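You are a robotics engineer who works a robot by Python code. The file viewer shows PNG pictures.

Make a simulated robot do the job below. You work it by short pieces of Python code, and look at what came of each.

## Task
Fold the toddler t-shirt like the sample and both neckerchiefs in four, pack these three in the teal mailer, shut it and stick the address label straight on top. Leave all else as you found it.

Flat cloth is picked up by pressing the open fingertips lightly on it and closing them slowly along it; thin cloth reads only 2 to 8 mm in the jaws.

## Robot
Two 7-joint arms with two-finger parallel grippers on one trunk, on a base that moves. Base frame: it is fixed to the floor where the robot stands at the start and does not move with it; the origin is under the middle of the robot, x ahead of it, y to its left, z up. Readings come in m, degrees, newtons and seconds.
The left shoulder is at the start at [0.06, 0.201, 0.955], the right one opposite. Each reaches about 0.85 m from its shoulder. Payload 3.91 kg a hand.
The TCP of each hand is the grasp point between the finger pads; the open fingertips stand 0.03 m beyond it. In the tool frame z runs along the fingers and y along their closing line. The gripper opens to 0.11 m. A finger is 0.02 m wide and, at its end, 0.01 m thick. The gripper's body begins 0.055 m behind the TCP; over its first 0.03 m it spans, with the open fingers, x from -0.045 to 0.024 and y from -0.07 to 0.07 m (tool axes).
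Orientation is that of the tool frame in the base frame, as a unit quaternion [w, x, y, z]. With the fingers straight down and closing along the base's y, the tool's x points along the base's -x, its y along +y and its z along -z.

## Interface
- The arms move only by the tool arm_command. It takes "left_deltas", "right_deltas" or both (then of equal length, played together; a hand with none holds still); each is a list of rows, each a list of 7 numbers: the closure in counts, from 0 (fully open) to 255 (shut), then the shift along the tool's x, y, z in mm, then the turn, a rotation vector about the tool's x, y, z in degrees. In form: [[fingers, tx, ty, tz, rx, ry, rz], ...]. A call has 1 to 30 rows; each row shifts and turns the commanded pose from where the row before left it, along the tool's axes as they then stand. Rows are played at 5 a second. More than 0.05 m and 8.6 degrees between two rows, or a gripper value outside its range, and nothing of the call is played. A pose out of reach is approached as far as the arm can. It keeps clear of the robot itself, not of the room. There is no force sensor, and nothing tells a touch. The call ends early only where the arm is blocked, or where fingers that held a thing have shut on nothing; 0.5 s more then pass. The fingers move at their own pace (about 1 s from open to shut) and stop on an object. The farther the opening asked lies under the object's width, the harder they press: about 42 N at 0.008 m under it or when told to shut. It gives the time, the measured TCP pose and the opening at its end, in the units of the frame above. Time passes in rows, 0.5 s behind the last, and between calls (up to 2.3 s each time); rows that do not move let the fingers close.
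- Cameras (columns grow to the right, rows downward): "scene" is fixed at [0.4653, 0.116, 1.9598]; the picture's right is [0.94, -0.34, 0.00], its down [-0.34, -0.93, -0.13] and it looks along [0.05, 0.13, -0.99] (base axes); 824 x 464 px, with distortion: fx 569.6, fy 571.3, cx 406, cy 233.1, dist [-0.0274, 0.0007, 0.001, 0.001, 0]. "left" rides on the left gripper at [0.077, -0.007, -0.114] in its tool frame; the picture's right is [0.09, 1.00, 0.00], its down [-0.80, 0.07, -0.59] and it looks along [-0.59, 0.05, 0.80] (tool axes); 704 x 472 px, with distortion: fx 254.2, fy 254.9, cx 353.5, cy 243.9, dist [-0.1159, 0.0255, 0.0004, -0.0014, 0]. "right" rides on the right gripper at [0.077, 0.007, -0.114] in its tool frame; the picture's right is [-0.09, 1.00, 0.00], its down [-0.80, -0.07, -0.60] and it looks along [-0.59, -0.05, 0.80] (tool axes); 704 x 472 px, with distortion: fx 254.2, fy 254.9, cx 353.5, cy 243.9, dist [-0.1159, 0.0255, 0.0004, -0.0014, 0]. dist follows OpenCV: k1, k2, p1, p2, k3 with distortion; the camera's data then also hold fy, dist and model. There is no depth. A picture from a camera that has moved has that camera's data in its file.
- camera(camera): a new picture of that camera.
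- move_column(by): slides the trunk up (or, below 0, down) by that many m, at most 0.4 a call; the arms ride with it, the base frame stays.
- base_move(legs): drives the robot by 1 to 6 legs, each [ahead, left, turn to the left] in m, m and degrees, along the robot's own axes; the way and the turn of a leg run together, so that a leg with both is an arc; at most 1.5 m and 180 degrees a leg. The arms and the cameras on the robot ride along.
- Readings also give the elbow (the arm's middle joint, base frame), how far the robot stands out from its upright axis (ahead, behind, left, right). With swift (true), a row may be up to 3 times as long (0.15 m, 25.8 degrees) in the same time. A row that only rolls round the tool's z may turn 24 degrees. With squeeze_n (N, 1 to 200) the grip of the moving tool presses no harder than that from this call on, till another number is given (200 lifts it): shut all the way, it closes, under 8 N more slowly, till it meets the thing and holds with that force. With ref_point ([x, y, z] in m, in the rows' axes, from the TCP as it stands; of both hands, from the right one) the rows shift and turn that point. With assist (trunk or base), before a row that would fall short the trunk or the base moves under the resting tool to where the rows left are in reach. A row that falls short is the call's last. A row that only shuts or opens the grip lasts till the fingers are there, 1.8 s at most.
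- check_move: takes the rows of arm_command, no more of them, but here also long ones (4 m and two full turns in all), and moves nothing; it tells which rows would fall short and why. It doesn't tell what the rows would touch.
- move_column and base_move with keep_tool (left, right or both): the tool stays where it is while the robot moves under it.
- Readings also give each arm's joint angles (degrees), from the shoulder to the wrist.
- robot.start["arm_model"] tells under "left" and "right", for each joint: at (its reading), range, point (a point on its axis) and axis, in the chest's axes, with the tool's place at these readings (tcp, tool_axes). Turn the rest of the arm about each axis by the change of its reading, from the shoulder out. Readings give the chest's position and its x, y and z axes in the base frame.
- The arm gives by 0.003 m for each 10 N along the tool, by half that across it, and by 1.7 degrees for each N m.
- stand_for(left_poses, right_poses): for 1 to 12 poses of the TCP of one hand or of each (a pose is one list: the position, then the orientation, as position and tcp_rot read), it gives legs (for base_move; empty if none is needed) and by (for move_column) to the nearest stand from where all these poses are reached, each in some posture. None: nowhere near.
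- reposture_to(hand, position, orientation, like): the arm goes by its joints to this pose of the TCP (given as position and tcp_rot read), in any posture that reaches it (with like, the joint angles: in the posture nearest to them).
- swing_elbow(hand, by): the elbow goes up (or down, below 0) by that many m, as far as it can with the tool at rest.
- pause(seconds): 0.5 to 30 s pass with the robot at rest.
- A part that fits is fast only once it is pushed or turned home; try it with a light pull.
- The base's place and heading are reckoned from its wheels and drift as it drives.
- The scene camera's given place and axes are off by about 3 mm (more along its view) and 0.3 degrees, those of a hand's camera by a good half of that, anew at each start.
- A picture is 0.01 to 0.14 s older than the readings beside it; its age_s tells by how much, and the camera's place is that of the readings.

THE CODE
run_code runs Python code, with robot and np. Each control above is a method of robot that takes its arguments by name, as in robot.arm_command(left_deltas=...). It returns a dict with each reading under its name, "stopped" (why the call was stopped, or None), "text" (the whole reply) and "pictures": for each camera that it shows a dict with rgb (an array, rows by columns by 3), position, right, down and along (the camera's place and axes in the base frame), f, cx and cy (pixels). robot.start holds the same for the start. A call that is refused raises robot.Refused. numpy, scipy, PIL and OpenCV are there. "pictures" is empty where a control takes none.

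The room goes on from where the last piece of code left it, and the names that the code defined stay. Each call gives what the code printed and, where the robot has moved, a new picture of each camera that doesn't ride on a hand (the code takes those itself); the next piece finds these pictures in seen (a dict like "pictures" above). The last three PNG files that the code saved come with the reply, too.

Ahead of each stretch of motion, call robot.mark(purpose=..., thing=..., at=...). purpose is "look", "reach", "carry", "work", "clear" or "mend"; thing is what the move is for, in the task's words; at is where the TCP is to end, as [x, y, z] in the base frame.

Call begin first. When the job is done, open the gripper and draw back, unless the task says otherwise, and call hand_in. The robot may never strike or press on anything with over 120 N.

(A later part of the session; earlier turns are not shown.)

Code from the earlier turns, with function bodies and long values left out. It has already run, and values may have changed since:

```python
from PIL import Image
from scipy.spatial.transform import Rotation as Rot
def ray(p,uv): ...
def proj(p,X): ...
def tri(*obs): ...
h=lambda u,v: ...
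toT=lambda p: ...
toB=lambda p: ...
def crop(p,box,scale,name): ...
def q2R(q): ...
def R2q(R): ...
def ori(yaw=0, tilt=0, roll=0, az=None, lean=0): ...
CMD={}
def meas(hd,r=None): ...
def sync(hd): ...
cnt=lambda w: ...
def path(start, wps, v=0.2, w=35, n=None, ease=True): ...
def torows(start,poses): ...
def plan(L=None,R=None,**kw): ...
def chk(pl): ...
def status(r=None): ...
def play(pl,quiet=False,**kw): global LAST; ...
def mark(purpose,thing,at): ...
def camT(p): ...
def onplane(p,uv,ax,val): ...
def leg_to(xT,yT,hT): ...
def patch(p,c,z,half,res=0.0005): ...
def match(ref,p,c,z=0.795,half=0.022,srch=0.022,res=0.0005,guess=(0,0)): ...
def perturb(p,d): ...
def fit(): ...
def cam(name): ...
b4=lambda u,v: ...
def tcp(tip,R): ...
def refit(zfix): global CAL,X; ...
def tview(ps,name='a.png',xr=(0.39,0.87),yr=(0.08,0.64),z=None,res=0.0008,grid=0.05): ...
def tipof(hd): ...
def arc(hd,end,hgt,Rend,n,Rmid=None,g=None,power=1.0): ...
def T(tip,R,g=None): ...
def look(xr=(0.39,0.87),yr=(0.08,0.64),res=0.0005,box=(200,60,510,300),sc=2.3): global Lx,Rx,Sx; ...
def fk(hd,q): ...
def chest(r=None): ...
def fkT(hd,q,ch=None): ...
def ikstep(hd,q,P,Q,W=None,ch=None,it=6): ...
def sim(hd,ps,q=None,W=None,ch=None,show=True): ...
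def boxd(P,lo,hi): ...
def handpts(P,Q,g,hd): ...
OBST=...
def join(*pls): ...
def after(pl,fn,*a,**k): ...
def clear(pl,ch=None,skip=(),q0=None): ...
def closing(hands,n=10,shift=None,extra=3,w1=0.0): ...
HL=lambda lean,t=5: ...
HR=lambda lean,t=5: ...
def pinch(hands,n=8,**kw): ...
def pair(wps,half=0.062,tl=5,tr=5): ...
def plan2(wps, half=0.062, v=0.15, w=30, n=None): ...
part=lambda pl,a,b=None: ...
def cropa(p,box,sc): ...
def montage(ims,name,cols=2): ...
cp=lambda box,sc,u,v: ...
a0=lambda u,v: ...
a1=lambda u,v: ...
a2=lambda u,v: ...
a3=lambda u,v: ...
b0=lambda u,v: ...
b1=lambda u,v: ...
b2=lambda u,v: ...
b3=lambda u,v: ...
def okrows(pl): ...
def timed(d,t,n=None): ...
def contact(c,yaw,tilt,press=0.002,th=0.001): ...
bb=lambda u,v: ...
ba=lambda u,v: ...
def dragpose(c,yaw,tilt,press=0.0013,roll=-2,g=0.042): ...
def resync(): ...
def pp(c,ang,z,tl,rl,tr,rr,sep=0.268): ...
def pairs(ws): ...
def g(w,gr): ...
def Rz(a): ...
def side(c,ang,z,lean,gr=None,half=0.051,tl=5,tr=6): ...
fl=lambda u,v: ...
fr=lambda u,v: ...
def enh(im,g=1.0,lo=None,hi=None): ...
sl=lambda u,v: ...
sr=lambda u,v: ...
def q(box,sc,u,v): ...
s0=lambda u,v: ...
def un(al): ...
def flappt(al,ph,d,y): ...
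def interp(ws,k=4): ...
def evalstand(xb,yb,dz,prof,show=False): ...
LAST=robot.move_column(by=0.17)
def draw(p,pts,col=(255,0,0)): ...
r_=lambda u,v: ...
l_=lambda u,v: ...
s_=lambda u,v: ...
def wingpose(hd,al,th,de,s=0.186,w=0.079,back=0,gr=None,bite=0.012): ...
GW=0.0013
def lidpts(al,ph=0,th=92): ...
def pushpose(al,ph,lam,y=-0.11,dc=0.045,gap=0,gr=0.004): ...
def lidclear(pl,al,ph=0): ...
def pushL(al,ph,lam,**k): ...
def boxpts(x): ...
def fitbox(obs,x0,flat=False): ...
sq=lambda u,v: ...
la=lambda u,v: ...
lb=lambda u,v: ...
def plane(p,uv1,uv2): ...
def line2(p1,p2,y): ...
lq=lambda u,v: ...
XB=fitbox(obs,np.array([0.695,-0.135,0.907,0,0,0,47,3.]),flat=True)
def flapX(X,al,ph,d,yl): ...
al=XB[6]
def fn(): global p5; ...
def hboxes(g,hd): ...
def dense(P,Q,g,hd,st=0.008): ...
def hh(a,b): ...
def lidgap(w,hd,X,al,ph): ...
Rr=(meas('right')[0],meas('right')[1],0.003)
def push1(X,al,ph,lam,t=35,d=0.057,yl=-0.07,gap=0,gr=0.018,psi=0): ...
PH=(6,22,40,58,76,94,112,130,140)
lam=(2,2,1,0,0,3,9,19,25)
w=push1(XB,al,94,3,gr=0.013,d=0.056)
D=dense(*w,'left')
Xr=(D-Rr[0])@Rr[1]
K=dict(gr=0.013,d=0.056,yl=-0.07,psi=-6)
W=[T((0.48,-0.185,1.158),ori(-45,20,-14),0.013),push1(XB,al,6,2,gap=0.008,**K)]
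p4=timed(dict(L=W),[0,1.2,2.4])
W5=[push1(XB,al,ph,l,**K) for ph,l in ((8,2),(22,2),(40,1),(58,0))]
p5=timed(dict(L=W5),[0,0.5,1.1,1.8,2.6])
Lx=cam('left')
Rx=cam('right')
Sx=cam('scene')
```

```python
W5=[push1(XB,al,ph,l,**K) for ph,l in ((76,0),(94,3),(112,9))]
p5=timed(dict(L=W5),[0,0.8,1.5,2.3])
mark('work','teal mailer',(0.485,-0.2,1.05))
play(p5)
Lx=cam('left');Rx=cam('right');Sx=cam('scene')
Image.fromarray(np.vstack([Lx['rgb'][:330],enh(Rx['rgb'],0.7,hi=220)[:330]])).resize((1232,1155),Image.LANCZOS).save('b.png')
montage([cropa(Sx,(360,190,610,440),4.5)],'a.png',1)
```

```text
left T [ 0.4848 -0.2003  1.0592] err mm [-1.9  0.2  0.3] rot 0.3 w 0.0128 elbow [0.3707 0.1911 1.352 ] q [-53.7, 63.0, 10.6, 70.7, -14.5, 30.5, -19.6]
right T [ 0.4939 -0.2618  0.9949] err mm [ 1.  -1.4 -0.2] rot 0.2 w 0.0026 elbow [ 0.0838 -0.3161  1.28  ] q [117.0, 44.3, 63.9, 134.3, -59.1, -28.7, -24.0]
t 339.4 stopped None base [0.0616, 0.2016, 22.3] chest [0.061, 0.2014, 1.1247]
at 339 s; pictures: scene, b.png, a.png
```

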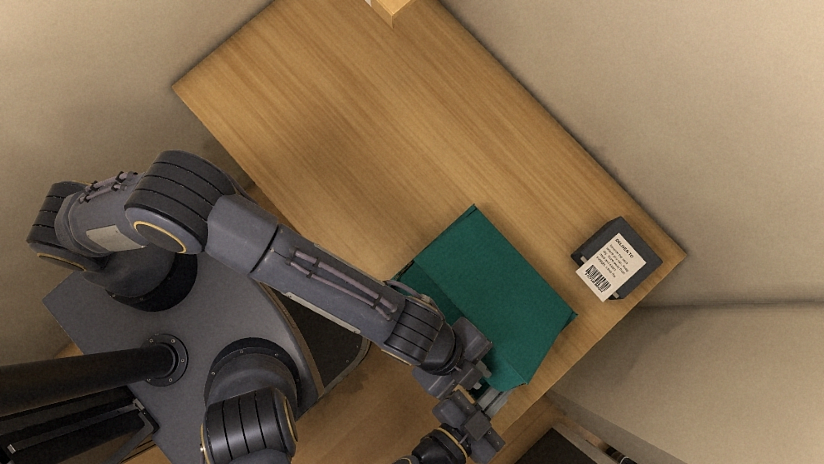

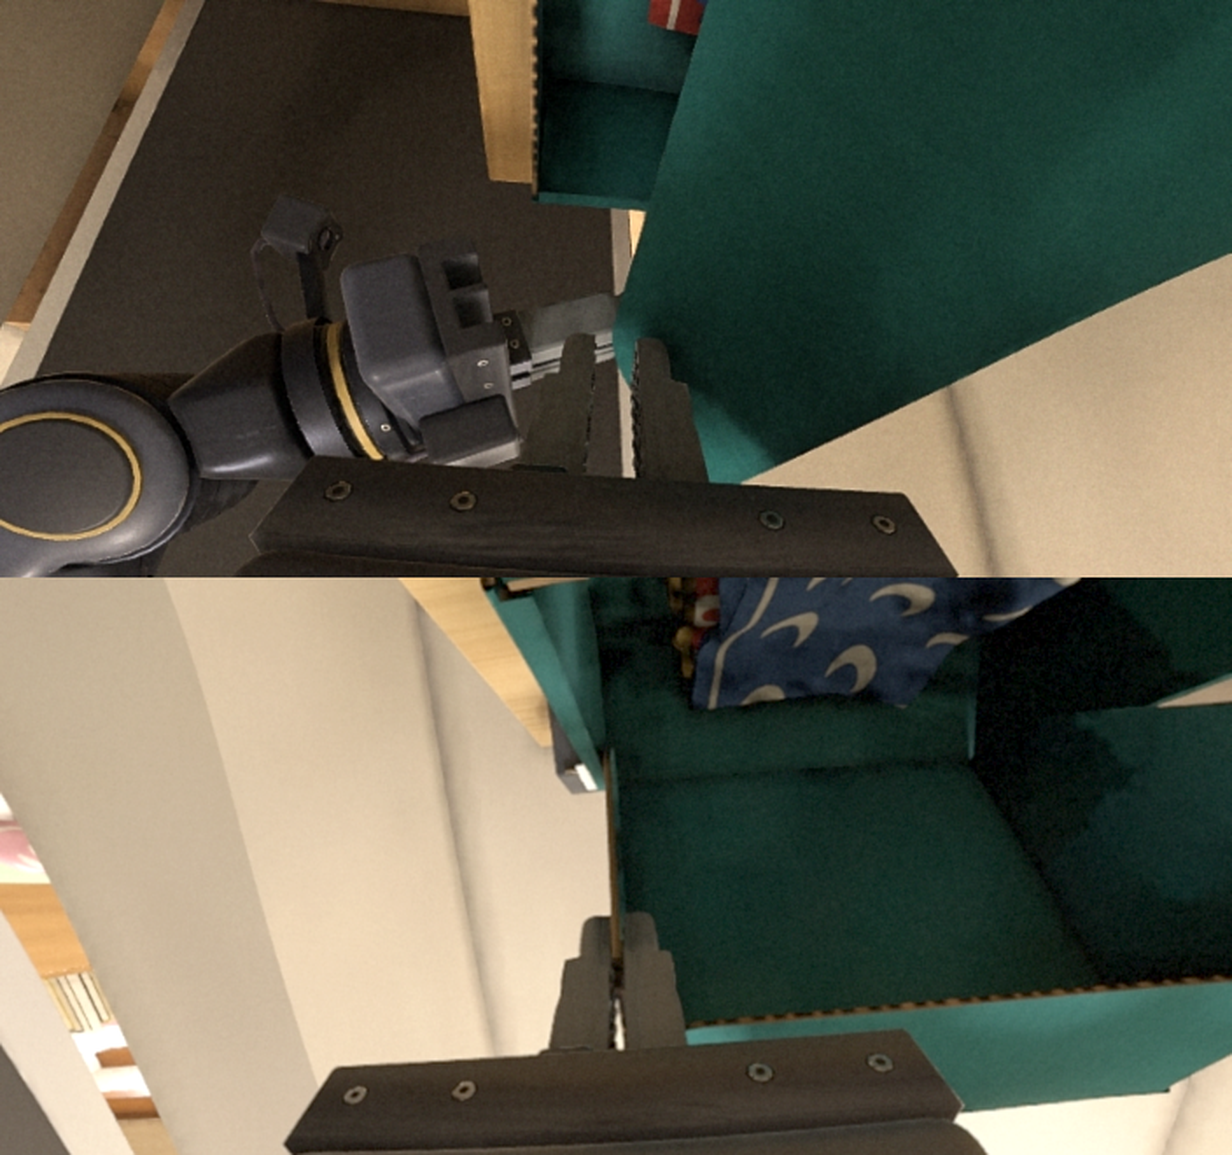

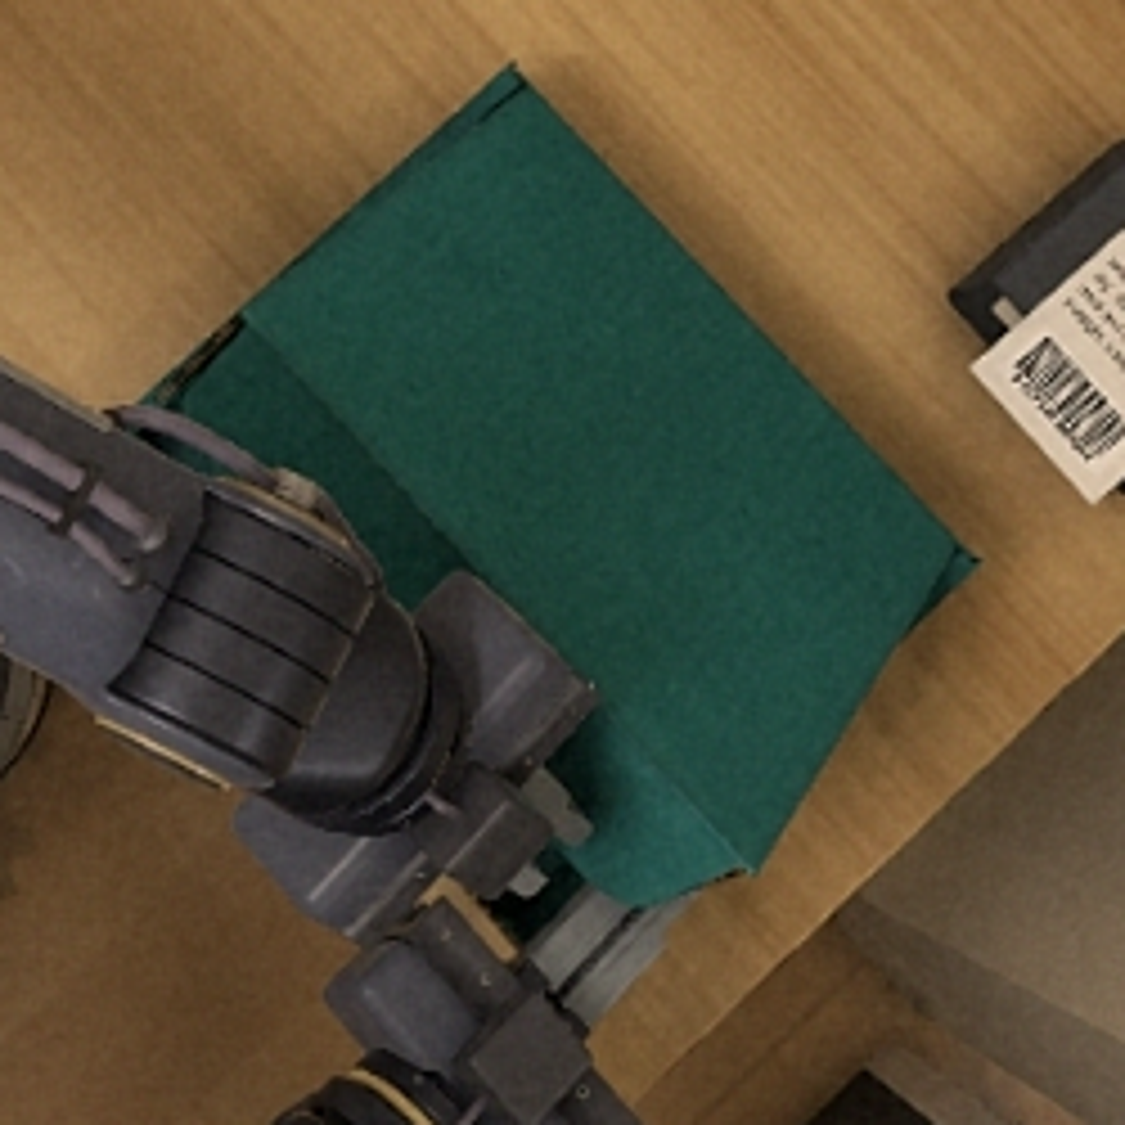

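```python
for ph in (125,140,150,160):
    print(ph,'flap-right',lidgap(Rr,'right',XB,al,ph)[1],[(l,round(hh(push1(XB,al,ph,l,**K),Rr)*1000),lidgap(push1(XB,al,ph,l,**K),'left',XB,al,ph)) for l in (20,28,36,44)])
```

```text
125 flap-right 12 [(20, 18, (11, 0)), (28, 12, (16, 0)), (36, 0, (21, 0)), (44, 0, (27, 0))]
140 flap-right 18 [(20, 24, (2, 0)), (28, 15, (8, 0)), (36, 3, (12, 0)), (44, 0, (17, 0))]
150 flap-right 27 [(20, 26, (0, 0)), (28, 17, (1, 0)), (36, 4, (6, 0)), (44, 0, (11, 0))]
160 flap-right 38 [(20, 27, (0, 0)), (28, 19, (0, 0)), (36, 7, (0, 0)), (44, 0, (5, 0))]
at 339 s; pictures: none, as the robot has not moved
```

```python
W5=[push1(XB,al,ph,l,**K) for ph,l in ((127,19),(143,31))]
p5=timed(dict(L=W5),[0,0.8,1.7]);p5['left'].append(p5['left'][-1]);clear(p5,skip=('lid','lidtop'))
mark('work','teal mailer',(0.51,-0.2,1.04))
play(p5)
RE=cam('right')
W5=[push1(XB,al,ph,l,**K) for ph,l in ((125,20),(104,10))]
p5=timed(dict(L=W5),[0,0.7,1.5])
play(p5)
Lx=cam('left');Rx=cam('right');Sx=cam('scene')
def flapline(X,al,ph): return [flapX(X,al,ph,0.07,y)[0] for y in np.linspace(-0.1,0.1,9)]
e=lambda p,pts:enh(draw(p,pts),0.7,lo=0,hi=220)
Image.fromarray(np.vstack([draw(Lx,flapline(XB,al,104))[:300],e(RE,flapline(XB,al,143))[:300],e(Rx,flapline(XB,al,104)+flapline(XB,al,115))[:300]])).resize((1056,1350),Image.LANCZOS).save('b.png')
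```

```text
left end q [-70.  64. -12.  78. -24.  12.  -9.] elbow [0.2952 0.145  1.3608] max elbow y 0.186 wrist [ 0.4196 -0.0828  1.1877] err 0.0000
    {}
    arms apart 8 9
left T [ 0.5027 -0.2001  1.0429] err mm [-3.5  0.3 -0.9] rot 0.4 w 0.0128 elbow [0.2924 0.1475 1.362 ] q [-70.7, 64.1, -12.5, 78.6, -23.8, 11.9, -8.9]
right T [ 0.4938 -0.2623  0.9957] err mm [ 0.9 -1.9  0.6] rot 0.4 w 0.0029 elbow [ 0.0847 -0.3166  1.281 ] q [116.8, 44.1, 63.7, 134.5, -58.5, -29.3, -24.6]
t 341.9 stopped None base [0.0616, 0.2016, 22.3] chest [0.0608, 0.2011, 1.1247]
left T [ 0.4784 -0.2006  1.0627] err mm [-1.8 -0.1  0. ] rot 0.3 w 0.0131 elbow [0.3618 0.1904 1.358 ] q [-55.1, 62.1, 9.5, 72.2, -15.4, 29.2, -18.2]
right T [ 0.4931 -0.2619  0.9953] err mm [ 0.2 -1.5  0.2] rot 0.6 w 0.0029 elbow [ 0.0838 -0.3161  1.28  ] q [117.0, 44.2, 63.7, 134.6, -58.8, -29.2, -24.6]
t 344.0 stopped None base [0.0616, 0.2015, 22.3] chest [0.0609, 0.2011, 1.1247]
at 344 s; pictures: scene, b.png
```

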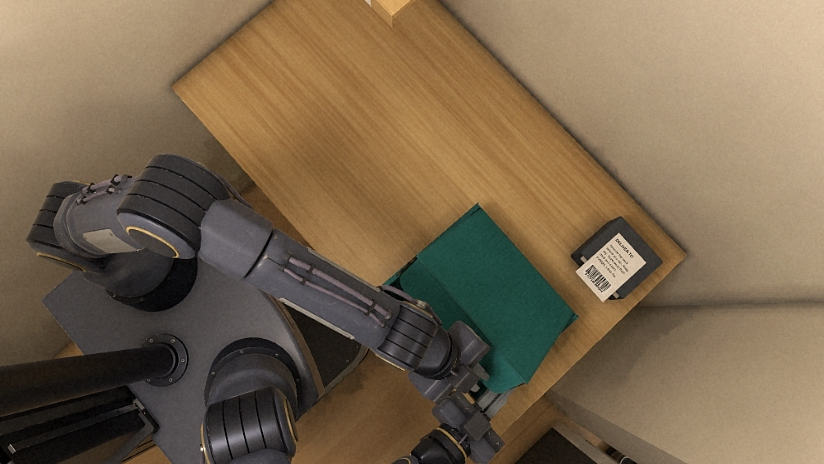

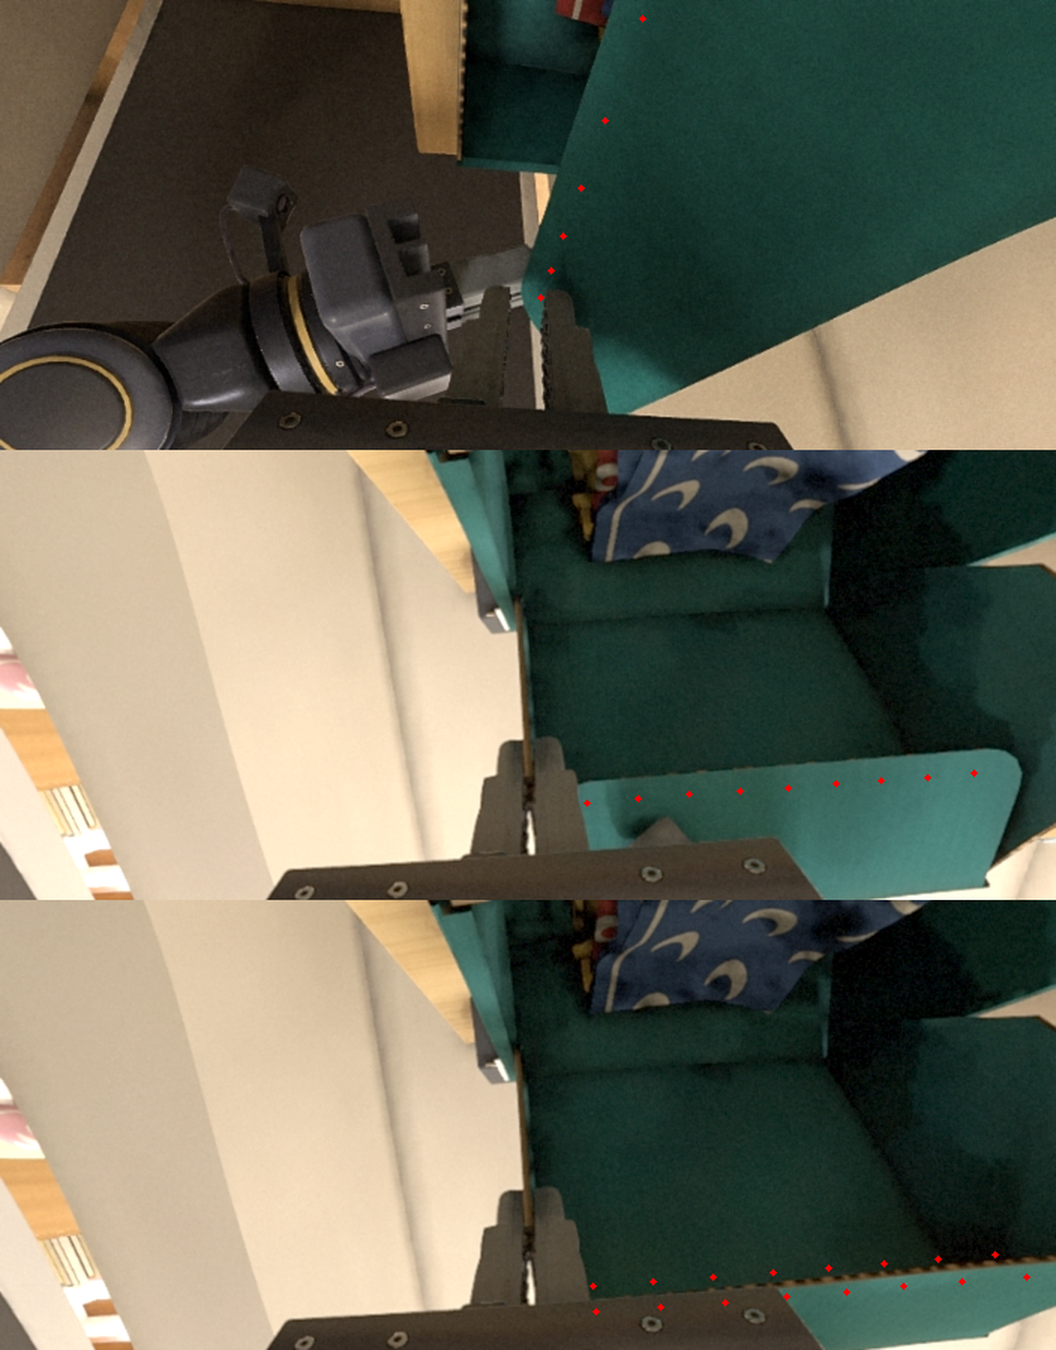

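```python
montage([cropa(Sx,(455,190,495,230),12),cropa(Sx,(555,295,595,335),12),cropa(Sx,(395,245,435,285),12),cropa(Sx,(500,365,540,405),12)],'a.png',2)
montage([enh(cropa(RE,(540,160,704,310),5),0.6,0,200),enh(cropa(Rx,(540,160,704,310),5),0.6,0,200)],'b.png',2)
montage([cropa(Lx,(260,60,440,290),4)],'c.png',1)
```

```text
at 344 s; pictures: a.png, b.png, c.png
```

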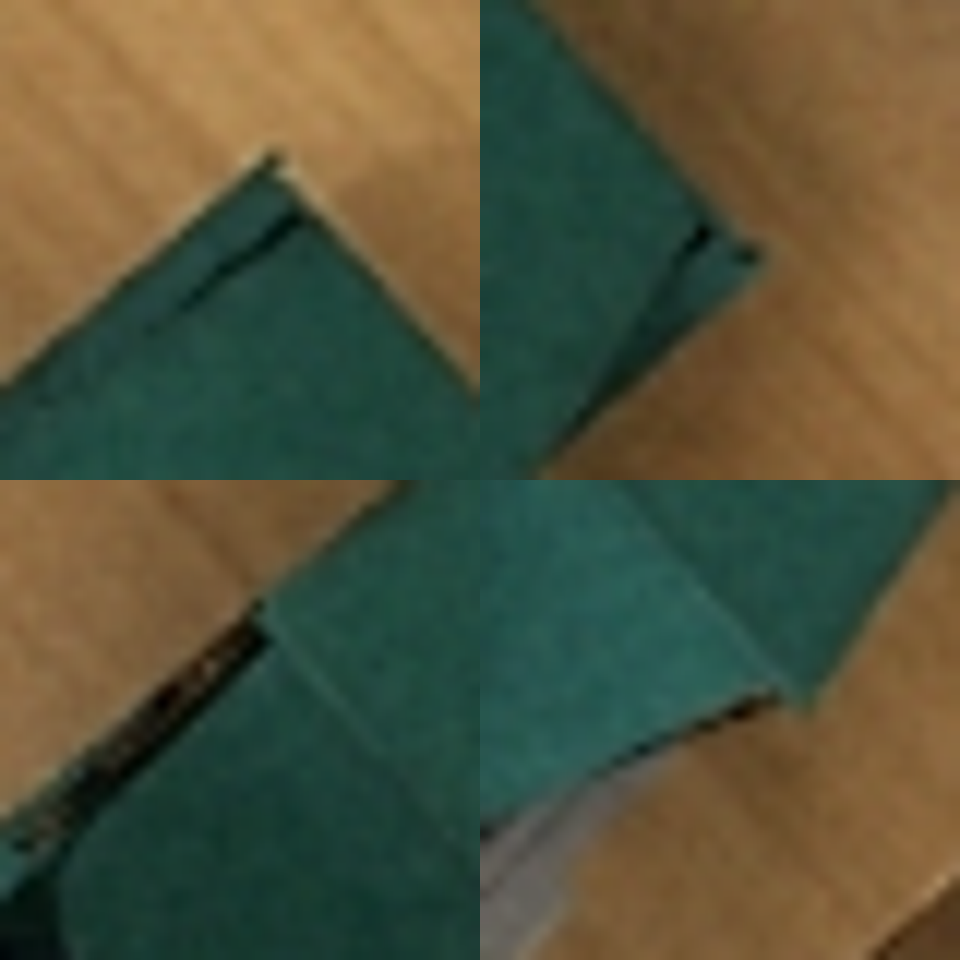

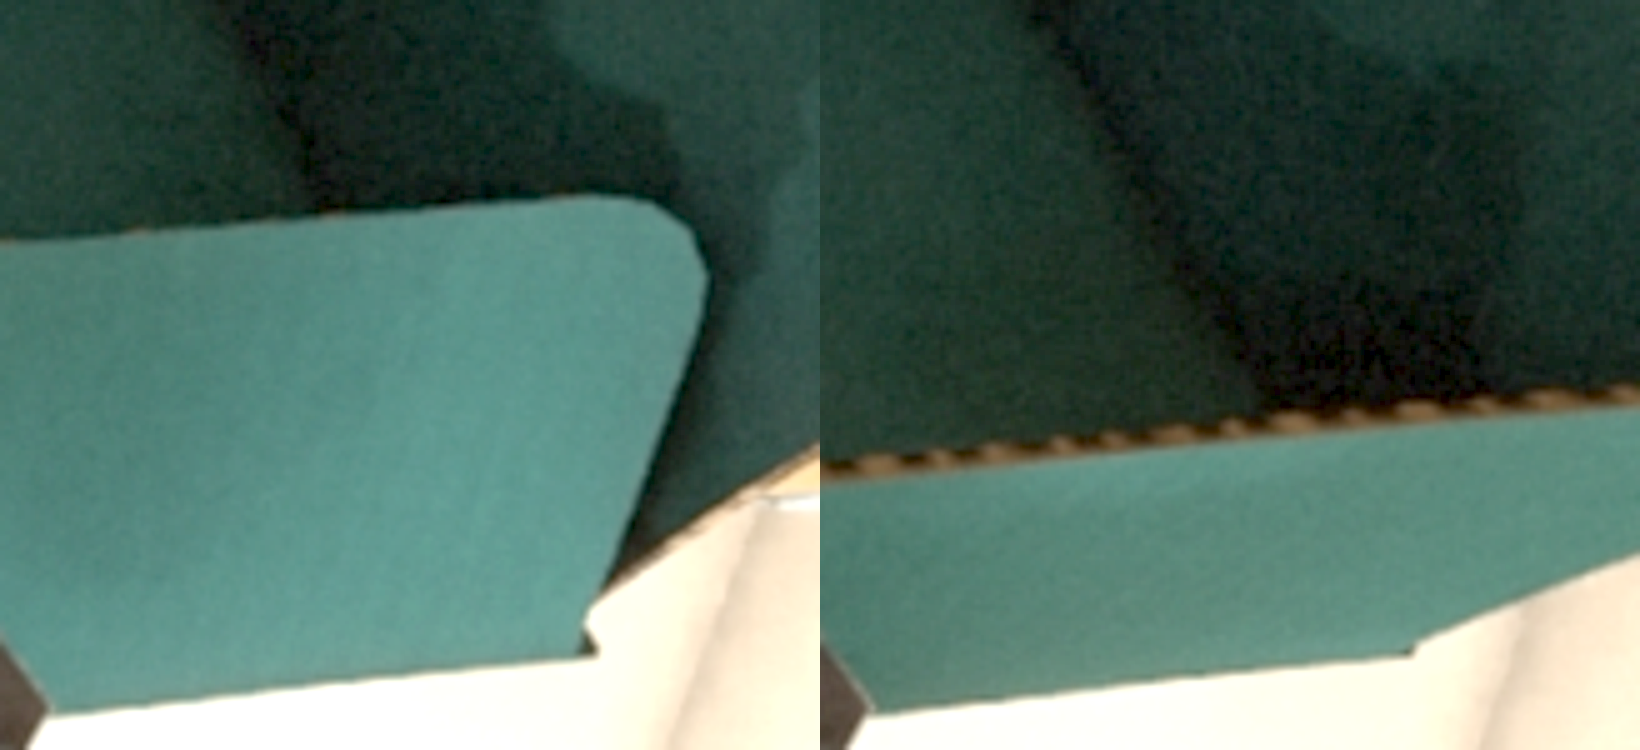

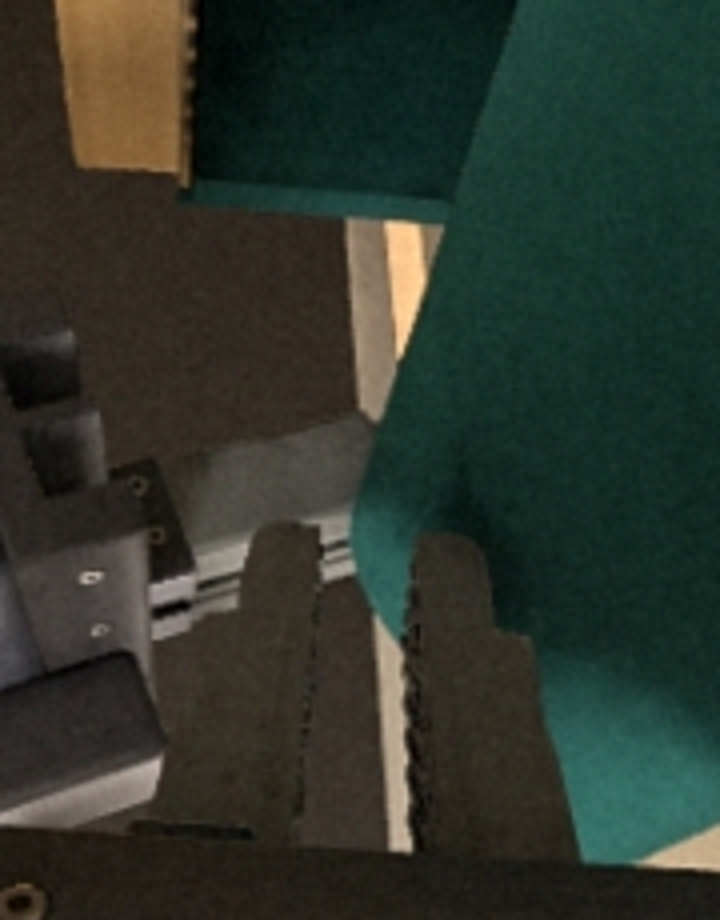

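```python
obs=[(Sx,'bL',q((455,190),12,278,150)),(Sx,'bR',q((555,295),12,768-480,258)),(Sx,'lL',q((395,245),12,258,600-480)),(Sx,'lR',q((500,365),12,808-480,716-480)),(Rx,'lL',q((540,160),5,1415-820,655)),(Lx,'fR',q((260,60),4,178,203))]
XB=fitbox(obs,XB,flat=True)
a=plane(Lx,q((260,60),4,518,5),q((260,60),4,385,420));b=plane(Rx,q((540,160),5,5,485),q((540,160),5,815,405))
def toLid(X,P):
    Rb=Rot.from_euler('xyz',X[3:6],degrees=True).as_matrix();v=(P-X[:3])@Rb;u,n=un(X[6]);s,w=v@u-0.24,v@n
    return 'd %.4f ph %.1f y %.3f'%(np.hypot(s,w),np.degrees(np.arctan2(w,s)),v[1])
for y in (-0.22,-0.14,-0.06): P=line2(a,b,y);print(P,toLid(XB,P))
Pm,Rm=meas('left');sg=np.sign(Rm[0,1])
for loc in ((.009,sg*.0165,.027),(-.009,sg*.0165,.027),(.009,sg*.0135,.03),(.009,sg*.0215,.014)): P=Pm+Rm@np.array(loc);print(np.round(P,4),toLid(XB,P))
print('crease',[toLid(XB,onplane(Rx,q((540,160),5,u,v),0,0.535)) for u,v in ((60,712),(590,657))])
```

```text
[ 0.6991 -0.1425  0.9064  0.0367 -0.0485 -2.4465 46.4468  6.2275] res [ 0.7 -1.1  0.4  0.1 -1.5 -1.5 -0.7  0.5 -0.2  0.8 -0.   1.5  0.  -0.  -1.2  0.4 -0.5]
[ 0.4837 -0.22    1.0154] d 0.0797 ph 100.8 y -0.087
[ 0.486  -0.14    1.0149] d 0.0807 ph 100.4 y -0.007
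[ 0.4884 -0.06    1.0144] d 0.0818 ph 100.0 y 0.073
[ 0.4986 -0.2075  1.0377] d 0.0533 ph 99.4 y -0.073
[ 0.4985 -0.2221  1.0481] d 0.0449 ph 91.9 y -0.088
[ 0.496  -0.2095  1.0349] d 0.0569 ph 99.1 y -0.076
[ 0.5017 -0.1996  1.0487] d 0.0430 ph 93.4 y -0.065
crease ['d 0.0019 ph 137.2 y 0.029', 'd 0.0051 ph 84.8 y 0.122']
at 344 s; pictures: none, as the robot has not moved
```

```python
FL=0.08
def lidgap(w,hd,X,al,ph):
    c=X[:3];Rb=Rot.from_euler('xyz',X[3:6],degrees=True).as_matrix();u,n=un(al);P=(dense(*w,hd,0.004)-c)@Rb;s=P@u;ww=P@n
    a=boxd(np.c_[s,P[:,1],ww],(0,-0.131,-0.0014),(0.24,0.131,0.0014)).min();cs,sn=np.cos(np.radians(ph)),np.sin(np.radians(ph))
    b=boxd(np.c_[(s-0.24)*cs+ww*sn,P[:,1],-(s-0.24)*sn+ww*cs],(0,-0.124,-0.0014),(FL,0.124,0.0014)).min()
    wl=boxd(P,(-0.2435,-0.14,-0.107),(0.003,0.14,0.001)).min()
    return round(a*1000),round(b*1000),round(wl*1000)
def top(X,al,R,s=0.125,yl=-0.075,gap=0,gr=0.006):
    c=X[:3];Rb=Rot.from_euler('xyz',X[3:6],degrees=True).as_matrix();u,n=un(al);p=c+Rb@(s*u+np.array([0,yl,0]));out=-Rb@n
    C=np.array([[x,sg*(gr/2+y),z] for sg in(-1,1) for x in(-.009,.009) for y,z in((0,.03),(.007,.03),(.01,.027),(.015,.014))])@R.T
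    ref=R@np.array([0,0,.028]);hgt=((C-ref)@out).min()
    return (p+out*(0.0015+gap-hgt)-ref,R,gr)
def bodygap(w,hd,X,al):
    c=X[:3];Rb=Rot.from_euler('xyz',X[3:6],degrees=True).as_matrix();u,n=un(al);D=dense(*w,hd,0.005);D=D[((D-w[0])@w[1])[:,2]<-0.03];P=(D-c)@Rb
    return round(1000*boxd(np.c_[P@u,P[:,1],P@n],(0,-0.131,-0.0014),(0.24,0.131,0.0014)).min())
al=XB[6];K['d']=0.055;K['yl']=-0.073
Lnow=(*meas('left'),0.013)
LL={46.4:Lnow,30:push1(XB,30,108,18,**K),20:push1(XB,20,110,25,**K),13:push1(XB,13,106,27,**K)}
for a_,w in LL.items(): print(a_,np.round(w[0]+0.03*w[1][:,2],4),lidgap(w,'left',XB,a_,{46.4:100,30:108,20:110,13:106}[a_]))
for nm,R in (('y0 r20',ori(0,0,20)),('y0 r25 t-5',ori(0,-5,25)),('y40',ori(40,12,16)),('y90',HR(-10,22)),('y60',ori(60,15,14))):
    print(nm,np.round(R[:,2],2),[(bodygap(top(XB,a_,R),'right',XB,a_),round(1000*hh(w,top(XB,a_,R)))) for a_,w in LL.items()])
```

```text
46.4 [ 0.4827 -0.2179  1.0385] (19, 0, 124)
30 [ 0.4602 -0.2153  0.9743] (12, 0, 58)
20 [ 0.4536 -0.215   0.9326] (9, 0, 18)
13 [ 0.4482 -0.2148  0.9039] (8, 0, 0)
y0 r20 [ 0.    0.34 -0.94] [(33, 41), (43, 61), (49, 75), (49, 83)]
y0 r25 t-5 [-0.08  0.42 -0.9 ] [(36, 57), (45, 75), (47, 86), (49, 93)]
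y40 [-0.02  0.34 -0.94] [(28, 39), (47, 39), (52, 46), (53, 54)]
y90 [-0.16  0.37 -0.91] [(25, 54), (48, 54), (52, 62), (54, 69)]
y60 [-0.08  0.34 -0.94] [(25, 43), (48, 46), (53, 55), (55, 62)]
at 344 s; pictures: none, as the robot has not moved
```

```python
sync('right');CMD['right'][2]=GW
P0_,R0_=CMD['right'][0].copy(),CMD['right'][1].copy();zt=R0_[:,2];xt=R0_[:,0]
RT_=ori(0,0,20)
W=[(P0_,R0_,0.016),(P0_-0.036*zt+0.004*xt,R0_,0.016),
   T((0.482,-0.335,0.985),ori(0,58,3),0.014),T((0.515,-0.35,1.02),ori(0,36,9),0.01),T((0.575,-0.315,1.055),ori(0,15,16),0.006),T((0.615,-0.25,1.04),ori(0,3,20),0.006),top(XB,al,RT_,gap=0.004)]
p6=timed(dict(R=W),[0,0.5,1.2,2.0,2.8,3.6,4.3,5.0])
clear(p6,skip=('lid','lidtop'));chk(p6)
print([(lidgap(w,'right',XB,al,100),round(1000*hh(Lnow,w))) for w in p6['right']])
```

```text
right end q [  42.   35.   27.   77. -196.  -72.  165.] elbow [ 0.3334 -0.2553  1.3411] max elbow y -0.232 wrist [ 0.6209 -0.294   1.2264] err 0.0000
    {}
    arms apart 18 0
rows [26] every row is in reach
[((60, 3, 69), 7), ((60, 3, 69), 7), ((60, 3, 69), 7), ((64, 5, 71), 13), ((72, 6, 74), 22), ((79, 8, 76), 28), ((81, 10, 76), 31), ((83, 12, 74), 41), ((90, 32, 75), 47), ((100, 52, 81), 60), ((100, 59, 87), 64), ((91, 64, 97), 69), ((77, 69, 110), 75), ((67, 68, 121), 80), ((61, 64, 131), 86), ((56, 63, 139), 87), ((47, 57, 147), 80), ((37, 50, 150), 75), ((28, 49, 146), 74), ((24, 55, 139), 66), ((24, 65, 132), 58), ((23, 70, 126), 56), ((19, 68, 119), 53), ((13, 63, 109), 52), ((6, 53, 99), 45), ((3, 48, 94), 43)]
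at 344 s; pictures: scene
```

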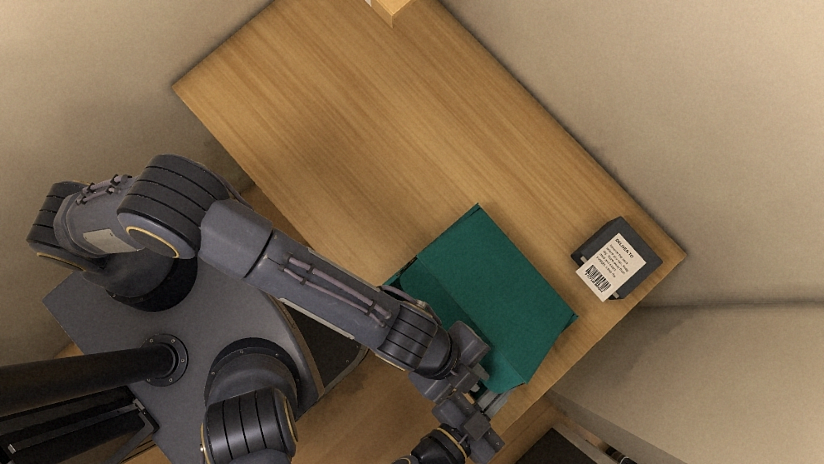

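```python
def variant(yw,rl,yy):
    W=[(P0_,R0_,0.016),(P0_-0.036*zt+0.004*xt,R0_,0.016),
   T((0.482,yy+0.012,0.985),ori(yw*0.5,58,rl*0.5),0.014),T((0.515,yy,1.02),ori(yw,36,rl),0.01),T((0.575,-0.315,1.055),ori(yw*0.5,15,(rl+20)/2),0.006),T((0.615,-0.25,1.04),ori(0,3,18),0.006),top(XB,al,RT_,gap=0.004)]
    return timed(dict(R=W),[0,0.5,1.2,2.0,2.8,3.6,4.3,5.0])
for yw,rl,yy in ((0,9,-0.35),(0,0,-0.345),(0,-10,-0.355),(0,20,-0.33),(-15,0,-0.35),(15,0,-0.34),(0,-20,-0.36),(-20,-10,-0.36)):
    p=variant(yw,rl,yy);o=sim('right',p['right'],show=False);Q=np.array([x[0] for x in o])
    print((yw,rl,yy),np.round(Q[-1]),'q5',np.round(Q[5:20:2,4]),'q6',np.round(Q[5:20:2,5]),'maxstep',np.round(np.abs(np.diff(Q,axis=0)).max()),min(round(1000*hh(Lnow,w)) for w in p['right'][6:]),min(lidgap(w,'right',XB,al,100)[0] for w in p['right'][6:21]))
print(robot.check_move(right_deltas=torows(CMD['right'],p6['right']))['text'][:1500])
```

```text
(0, 9, -0.35) [  42.   35.   27.   77. -196.  -72.  165.] q5 [ -69.  -92. -117. -131. -153. -172. -186. -192.] q6 [-27. -16. -27. -32. -38. -49. -62. -70.] maxstep 21.0 31 23
(0, 0, -0.345) [  43.   35.   28.   77. -197.  -73.  166.] q5 [ -69.  -80. -107. -119. -148. -176. -190. -195.] q6 [-27. -18. -19. -23. -26. -40. -58. -68.] maxstep 21.0 30 23
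(0, -10, -0.355) [  40.   34.   24.   77. -194.  -72.  164.] q5 [ -69.  -72.  -94. -103. -143. -182. -192. -194.] q6 [-27. -21.  -8. -11. -13. -32. -53. -66.] maxstep 33.0 30 23
(0, 20, -0.33) [  42.   35.   26.   77. -196.  -72.  165.] q5 [ -69.  -99. -122. -137. -155. -170. -182. -190.] q6 [-27. -18. -32. -40. -49. -57. -68. -72.] maxstep 25.0 30 24
(-15, 0, -0.35) [ 62.  49.  69.  77. -46.  83.   4.] q5 [-69. -69. -75. -69. -60. -51. -46. -46.] q6 [-27. -22. -10.   3.  22.  46.  66.  78.] maxstep 12.0 30 24
(15, 0, -0.34) [  42.   35.   27.   77. -196.  -72.  165.] q5 [ -69.  -94. -119. -132. -154. -175. -190. -194.] q6 [-27. -17. -29. -33. -37. -47. -61. -70.] maxstep 20.0 31 23
(0, -20, -0.36) [ 44.  35.  30.  77. -18.  73. -13.] q5 [-69. -65. -64. -49. -24. -21. -22. -20.] q6 [-27. -24. -17. -13.  -1.  25.  50.  65.] maxstep 35.0 30 20
(-20, -10, -0.36) [ -2.  39. -45.  77.  27.  75. -44.] q5 [-69. -60. -52. -33.  19.  16.  19.  23.] q6 [-27. -26. -21. -14.   2.  27.  51.  66.] maxstep 88.0 29 18
every row is in reach
at 344 s; pictures: scene
```

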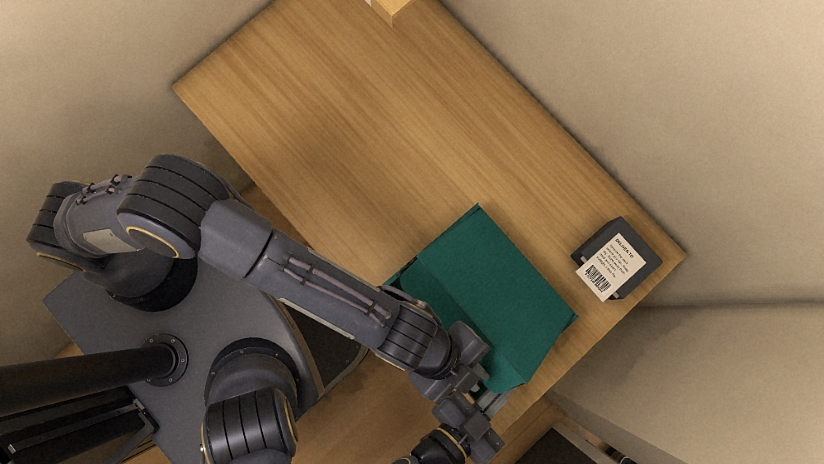

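```python
p6=variant(-15,0,-0.35);clear(p6,skip=('lid','lidtop'));chk(p6)
mark('reach','teal mailer',(0.62,-0.225,1.03))
play(part(p6,0,13))
Lx=cam('left');Rx=cam('right');Sx=cam('scene')
Image.fromarray(np.vstack([draw(Lx,flapline(XB,al,100))[:330],enh(Rx['rgb'],0.7,0,220)[:330]])).resize((1232,1155),Image.LANCZOS).save('b.png')
montage([cropa(dict(rgb=draw(Sx,[boxpts(XB)[k] for k in('bL','bR','lL','lR','fL','fR')])),(360,190,610,440),4.5)],'a.png',1)
```

```text
right end q [ 62.  49.  69.  77. -46.  83.   4.] elbow [ 0.3119 -0.3268  1.253 ] max elbow y -0.268 wrist [ 0.621  -0.294   1.2265] err 0.0000
    {}
    arms apart 18 0
rows [26] every row is in reach
left T [ 0.4787 -0.2003  1.0625] err mm [-1.5  0.2 -0.2] rot 0.3 w 0.0131 elbow [0.3627 0.19   1.358 ] q [-55.1, 62.1, 9.5, 72.2, -15.5, 29.2, -18.2]
right T [ 0.4802 -0.3433  1.0268] err mm [ 0.4  0.8 -0.6] rot 0.4 w 0.0128 elbow [ 0.1808 -0.2001  1.421 ] q [100.3, 9.2, 46.2, 121.4, -112.4, -15.4, 66.5]
t 347.8 stopped None base [0.0616, 0.2016, 22.3] chest [0.0611, 0.2015, 1.1252]
at 348 s; pictures: scene, b.png, a.png
```

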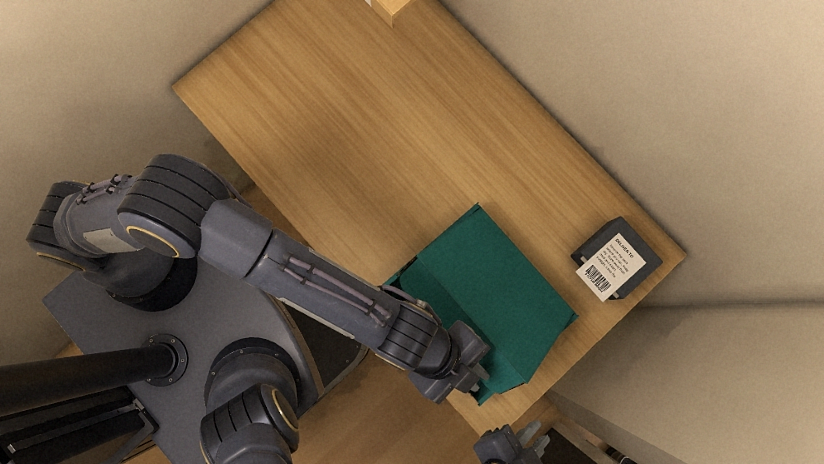

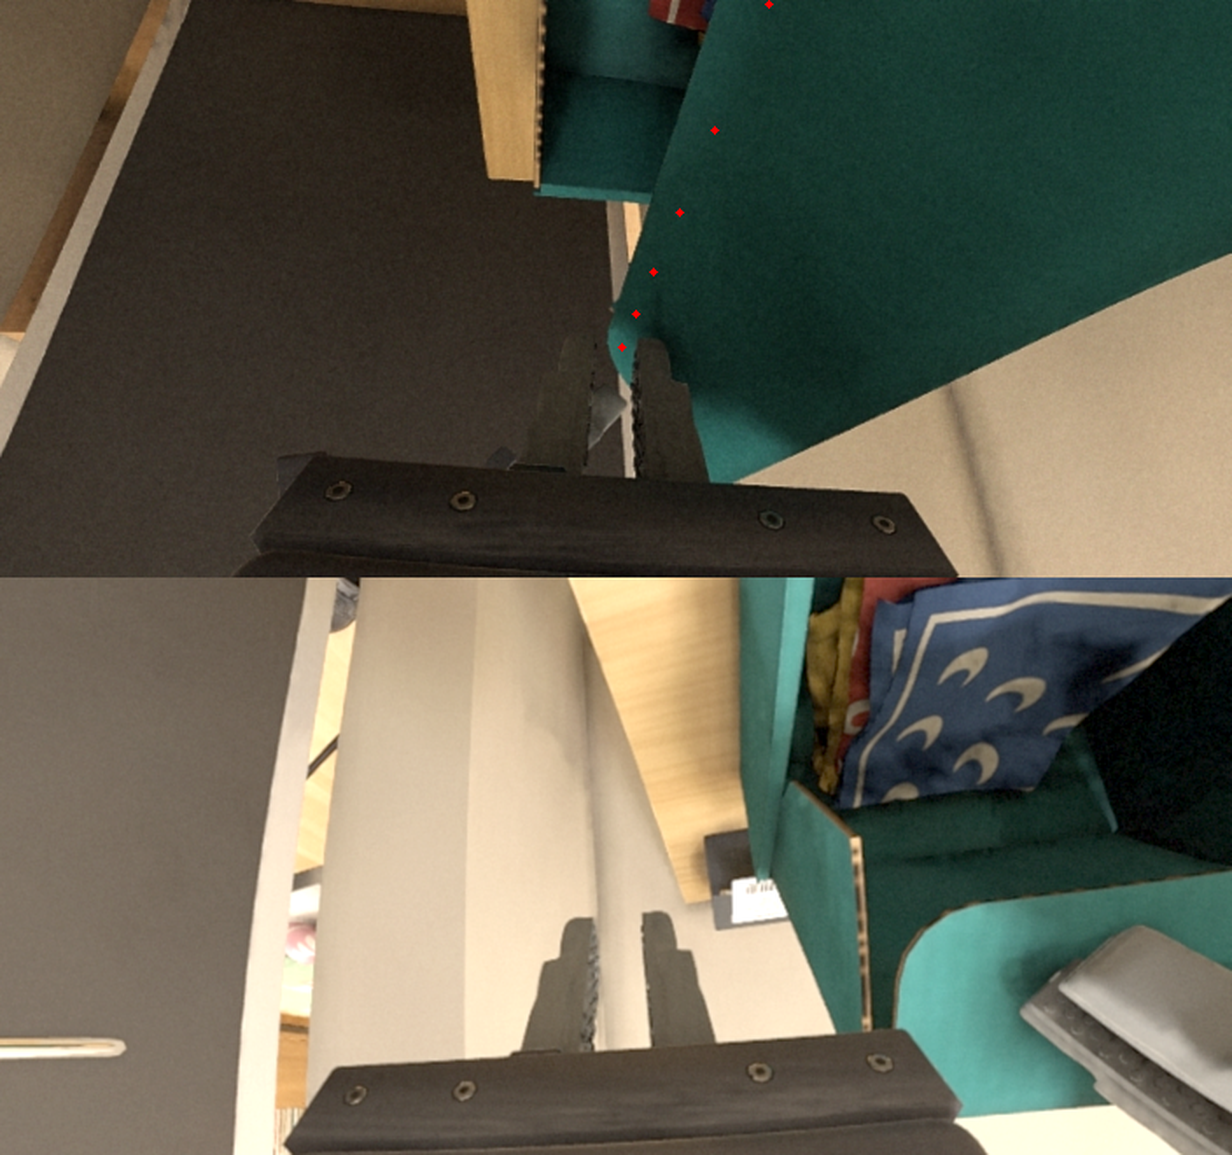

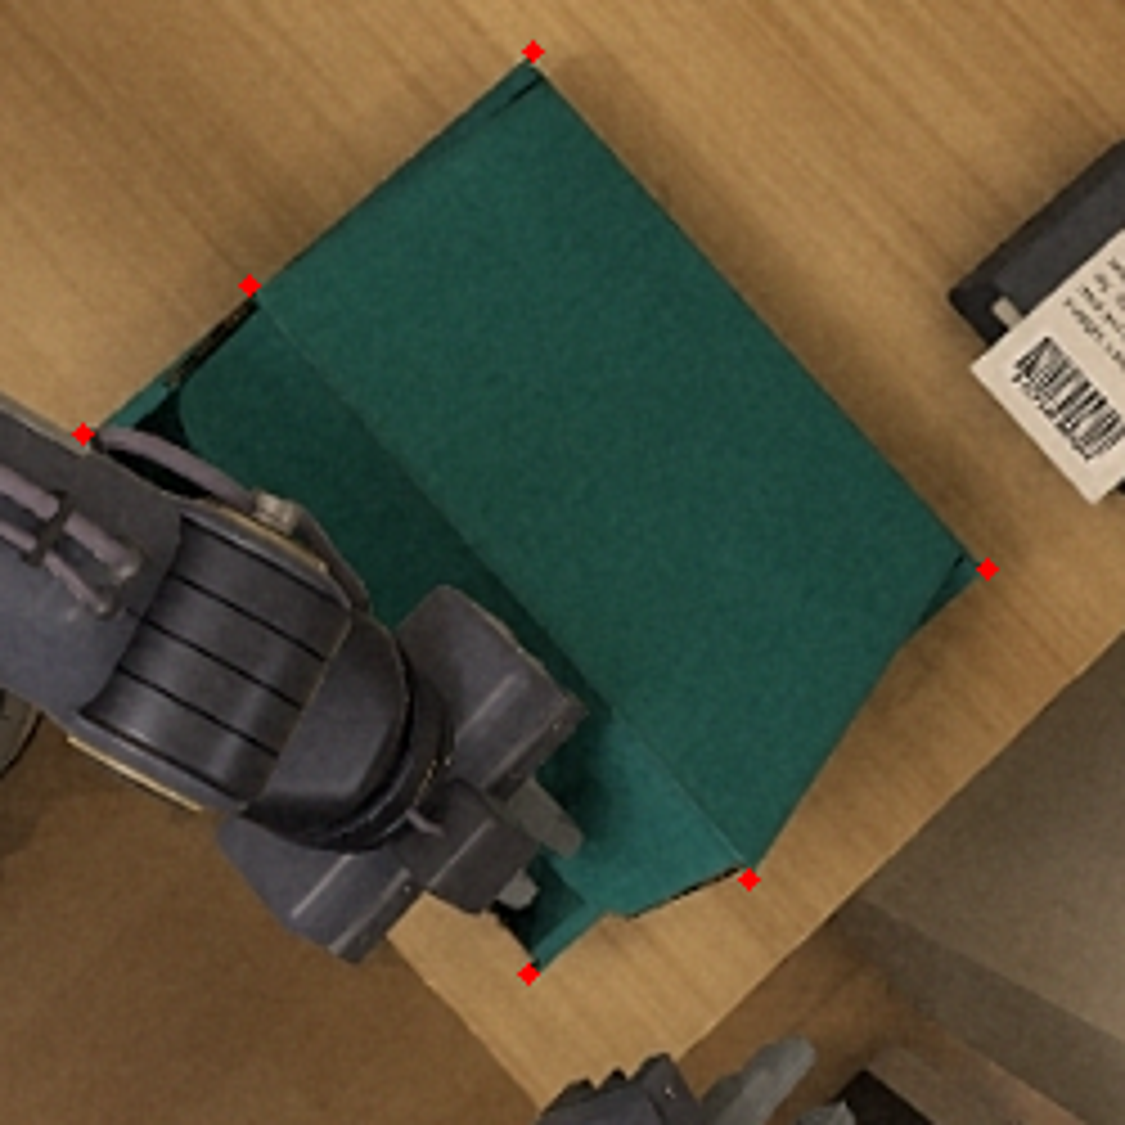

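```python
print(tipof('right'),np.round(CMD['right'][1][:,2],3))
def rest(yw,rl,y1,t1=33):
    W=[T((0.52,y1,1.022),ori(yw,t1,rl),0.01),T((0.575,-0.315,1.055),ori(yw*0.4,15,(rl+20)/2),0.006),T((0.615,-0.25,1.04),ori(0,3,18),0.006),top(XB,al,RT_,gap=0.004)]
    return timed(dict(R=W),[0,0.6,1.5,2.2,2.9])
for yw,rl,y1 in ((-15,0,-0.35),(-15,-5,-0.355),(-15,-10,-0.36),(-20,-5,-0.355),(-20,-10,-0.36),(-25,-10,-0.36),(-15,-15,-0.365)):
    p=rest(yw,rl,y1);o=sim('right',p['right'],show=False);Q=np.array([x[0] for x in o])
    print((yw,rl,y1),np.round(Q[-1]),'q5',np.round(Q[:8,4]),'q6',np.round(Q[:8,5]),min(round(1000*hh(Lnow,w)) for w in p['right']),min(lidgap(w,'right',XB,al,100)[0] for w in p['right'][:11]))
```

```text
[ 0.5    -0.3484  1.0056] [ 0.672 -0.145 -0.726]
(-15, 0, -0.35) [  39.   34.   22.   77. -193.  -72.  163.] q5 [-121. -141. -161. -173. -179. -183. -186. -188.] q6 [-15. -15. -17. -24. -32. -41. -49. -57.] 43 23
(-15, -5, -0.355) [  36.   33.   17.   77. -190.  -71.  161.] q5 [-120. -143. -170. -184. -185. -186. -188. -188.] q6 [-14. -12. -13. -19. -29. -38. -47. -55.] 43 23
(-15, -10, -0.36) [  29.   33.    5.   77. -183.  -71.  157.] q5 [-119. -145. -185. -196. -191. -188. -187. -186.] q6 [-12.  -9.  -9. -16. -26. -36. -45. -52.] 43 20
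(-20, -5, -0.355) [  33.   33.   12.   77. -187.  -71.  159.] q5 [-119. -145. -180. -191. -188. -187. -187. -187.] q6 [-13. -10. -11. -18. -28. -37. -46. -54.] 41 23
(-20, -10, -0.36) [  21.   33.   -6.   77. -177.  -71.  152.] q5 [-118. -148. -198. -203. -192. -187. -185. -182.] q6 [-11.  -7.  -8. -16. -25. -35. -44. -52.] 39 16
(-25, -10, -0.36) [  14.   34.  -19.   77. -169.  -71.  147.] q5 [-117. -153. -204. -205. -192. -185. -181. -177.] q6 [-11.  -5.  -8. -15. -24. -34. -43. -51.] 36 11
(-15, -15, -0.365) [  13.   34.  -20.   77. -168.  -72.  147.] q5 [-117. -147. -196. -201. -191. -186. -182. -179.] q6 [-11.  -6.  -6. -13. -23. -33. -42. -50.] 41 13
at 348 s; pictures: none, as the robot has not moved
```

```python
tg=T((0.605,-0.275,1.055),ori(0,4,18),0.006)
for like in ([62,45,65,80,-46,78,4],[60,30,50,80,-40,75,5]):
    q1,e=ikstep('right',like,tg[0],tg[1],it=30);q0_=np.array(LAST['right_joint angles']);print(np.round(q1),e)
    ps=[fkT('right',q0_+(q1-q0_)*t)[:2]+(0.013,) for t in np.linspace(0,1,11)]
    print([(np.round(p[0]+0.03*p[1][:,2],3).tolist(),lidgap(p,'right',XB,al,100),round(1000*hh(Lnow,p))) for p in ps])
    print(min(boxd(dense(*p,'right'),*OBST['stub']).min() for p in ps))
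```

```text
[ 67.  43.  69.  72. -41.  86.  -6.] 2.9893669801409083e-16
[([0.499, -0.348, 1.005], (53, 47, 107), 46), ([0.527, -0.387, 1.02], (42, 47, 141), 68), ([0.548, -0.417, 1.032], (55, 60, 160), 90), ([0.564, -0.437, 1.04], (61, 67, 170), 100), ([0.576, -0.446, 1.042], (62, 68, 178), 103), ([0.586, -0.443, 1.04], (64, 70, 181), 110), ([0.593, -0.427, 1.036], (65, 71, 178), 112), ([0.6, -0.4, 1.032], (59, 67, 158), 106), ([0.605, -0.363, 1.032], (57, 62, 139), 101), ([0.607, -0.32, 1.039], (40, 68, 135), 84), ([0.605, -0.275, 1.055], (31, 62, 143), 67)]
0.05941063461162751
[ 63.  37.  56.  72. -31.  82. -12.] 3.1401849173675503e-16
[([0.499, -0.348, 1.005], (53, 47, 107), 46), ([0.523, -0.391, 1.02], (46, 51, 143), 71), ([0.54, -0.424, 1.032], (62, 67, 162), 95), ([0.552, -0.447, 1.039], (71, 76, 173), 107), ([0.561, -0.457, 1.041], (72, 78, 181), 110), ([0.569, -0.454, 1.038], (71, 77, 183), 117), ([0.577, -0.438, 1.032], (68, 75, 183), 119), ([0.585, -0.409, 1.029], (60, 67, 162), 112), ([0.594, -0.37, 1.029], (52, 57, 140), 107), ([0.601, -0.324, 1.038], (41, 64, 134), 86), ([0.605, -0.275, 1.055], (31, 62, 143), 67)]
0.06499257781819835
at 348 s; pictures: none, as the robot has not moved
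```

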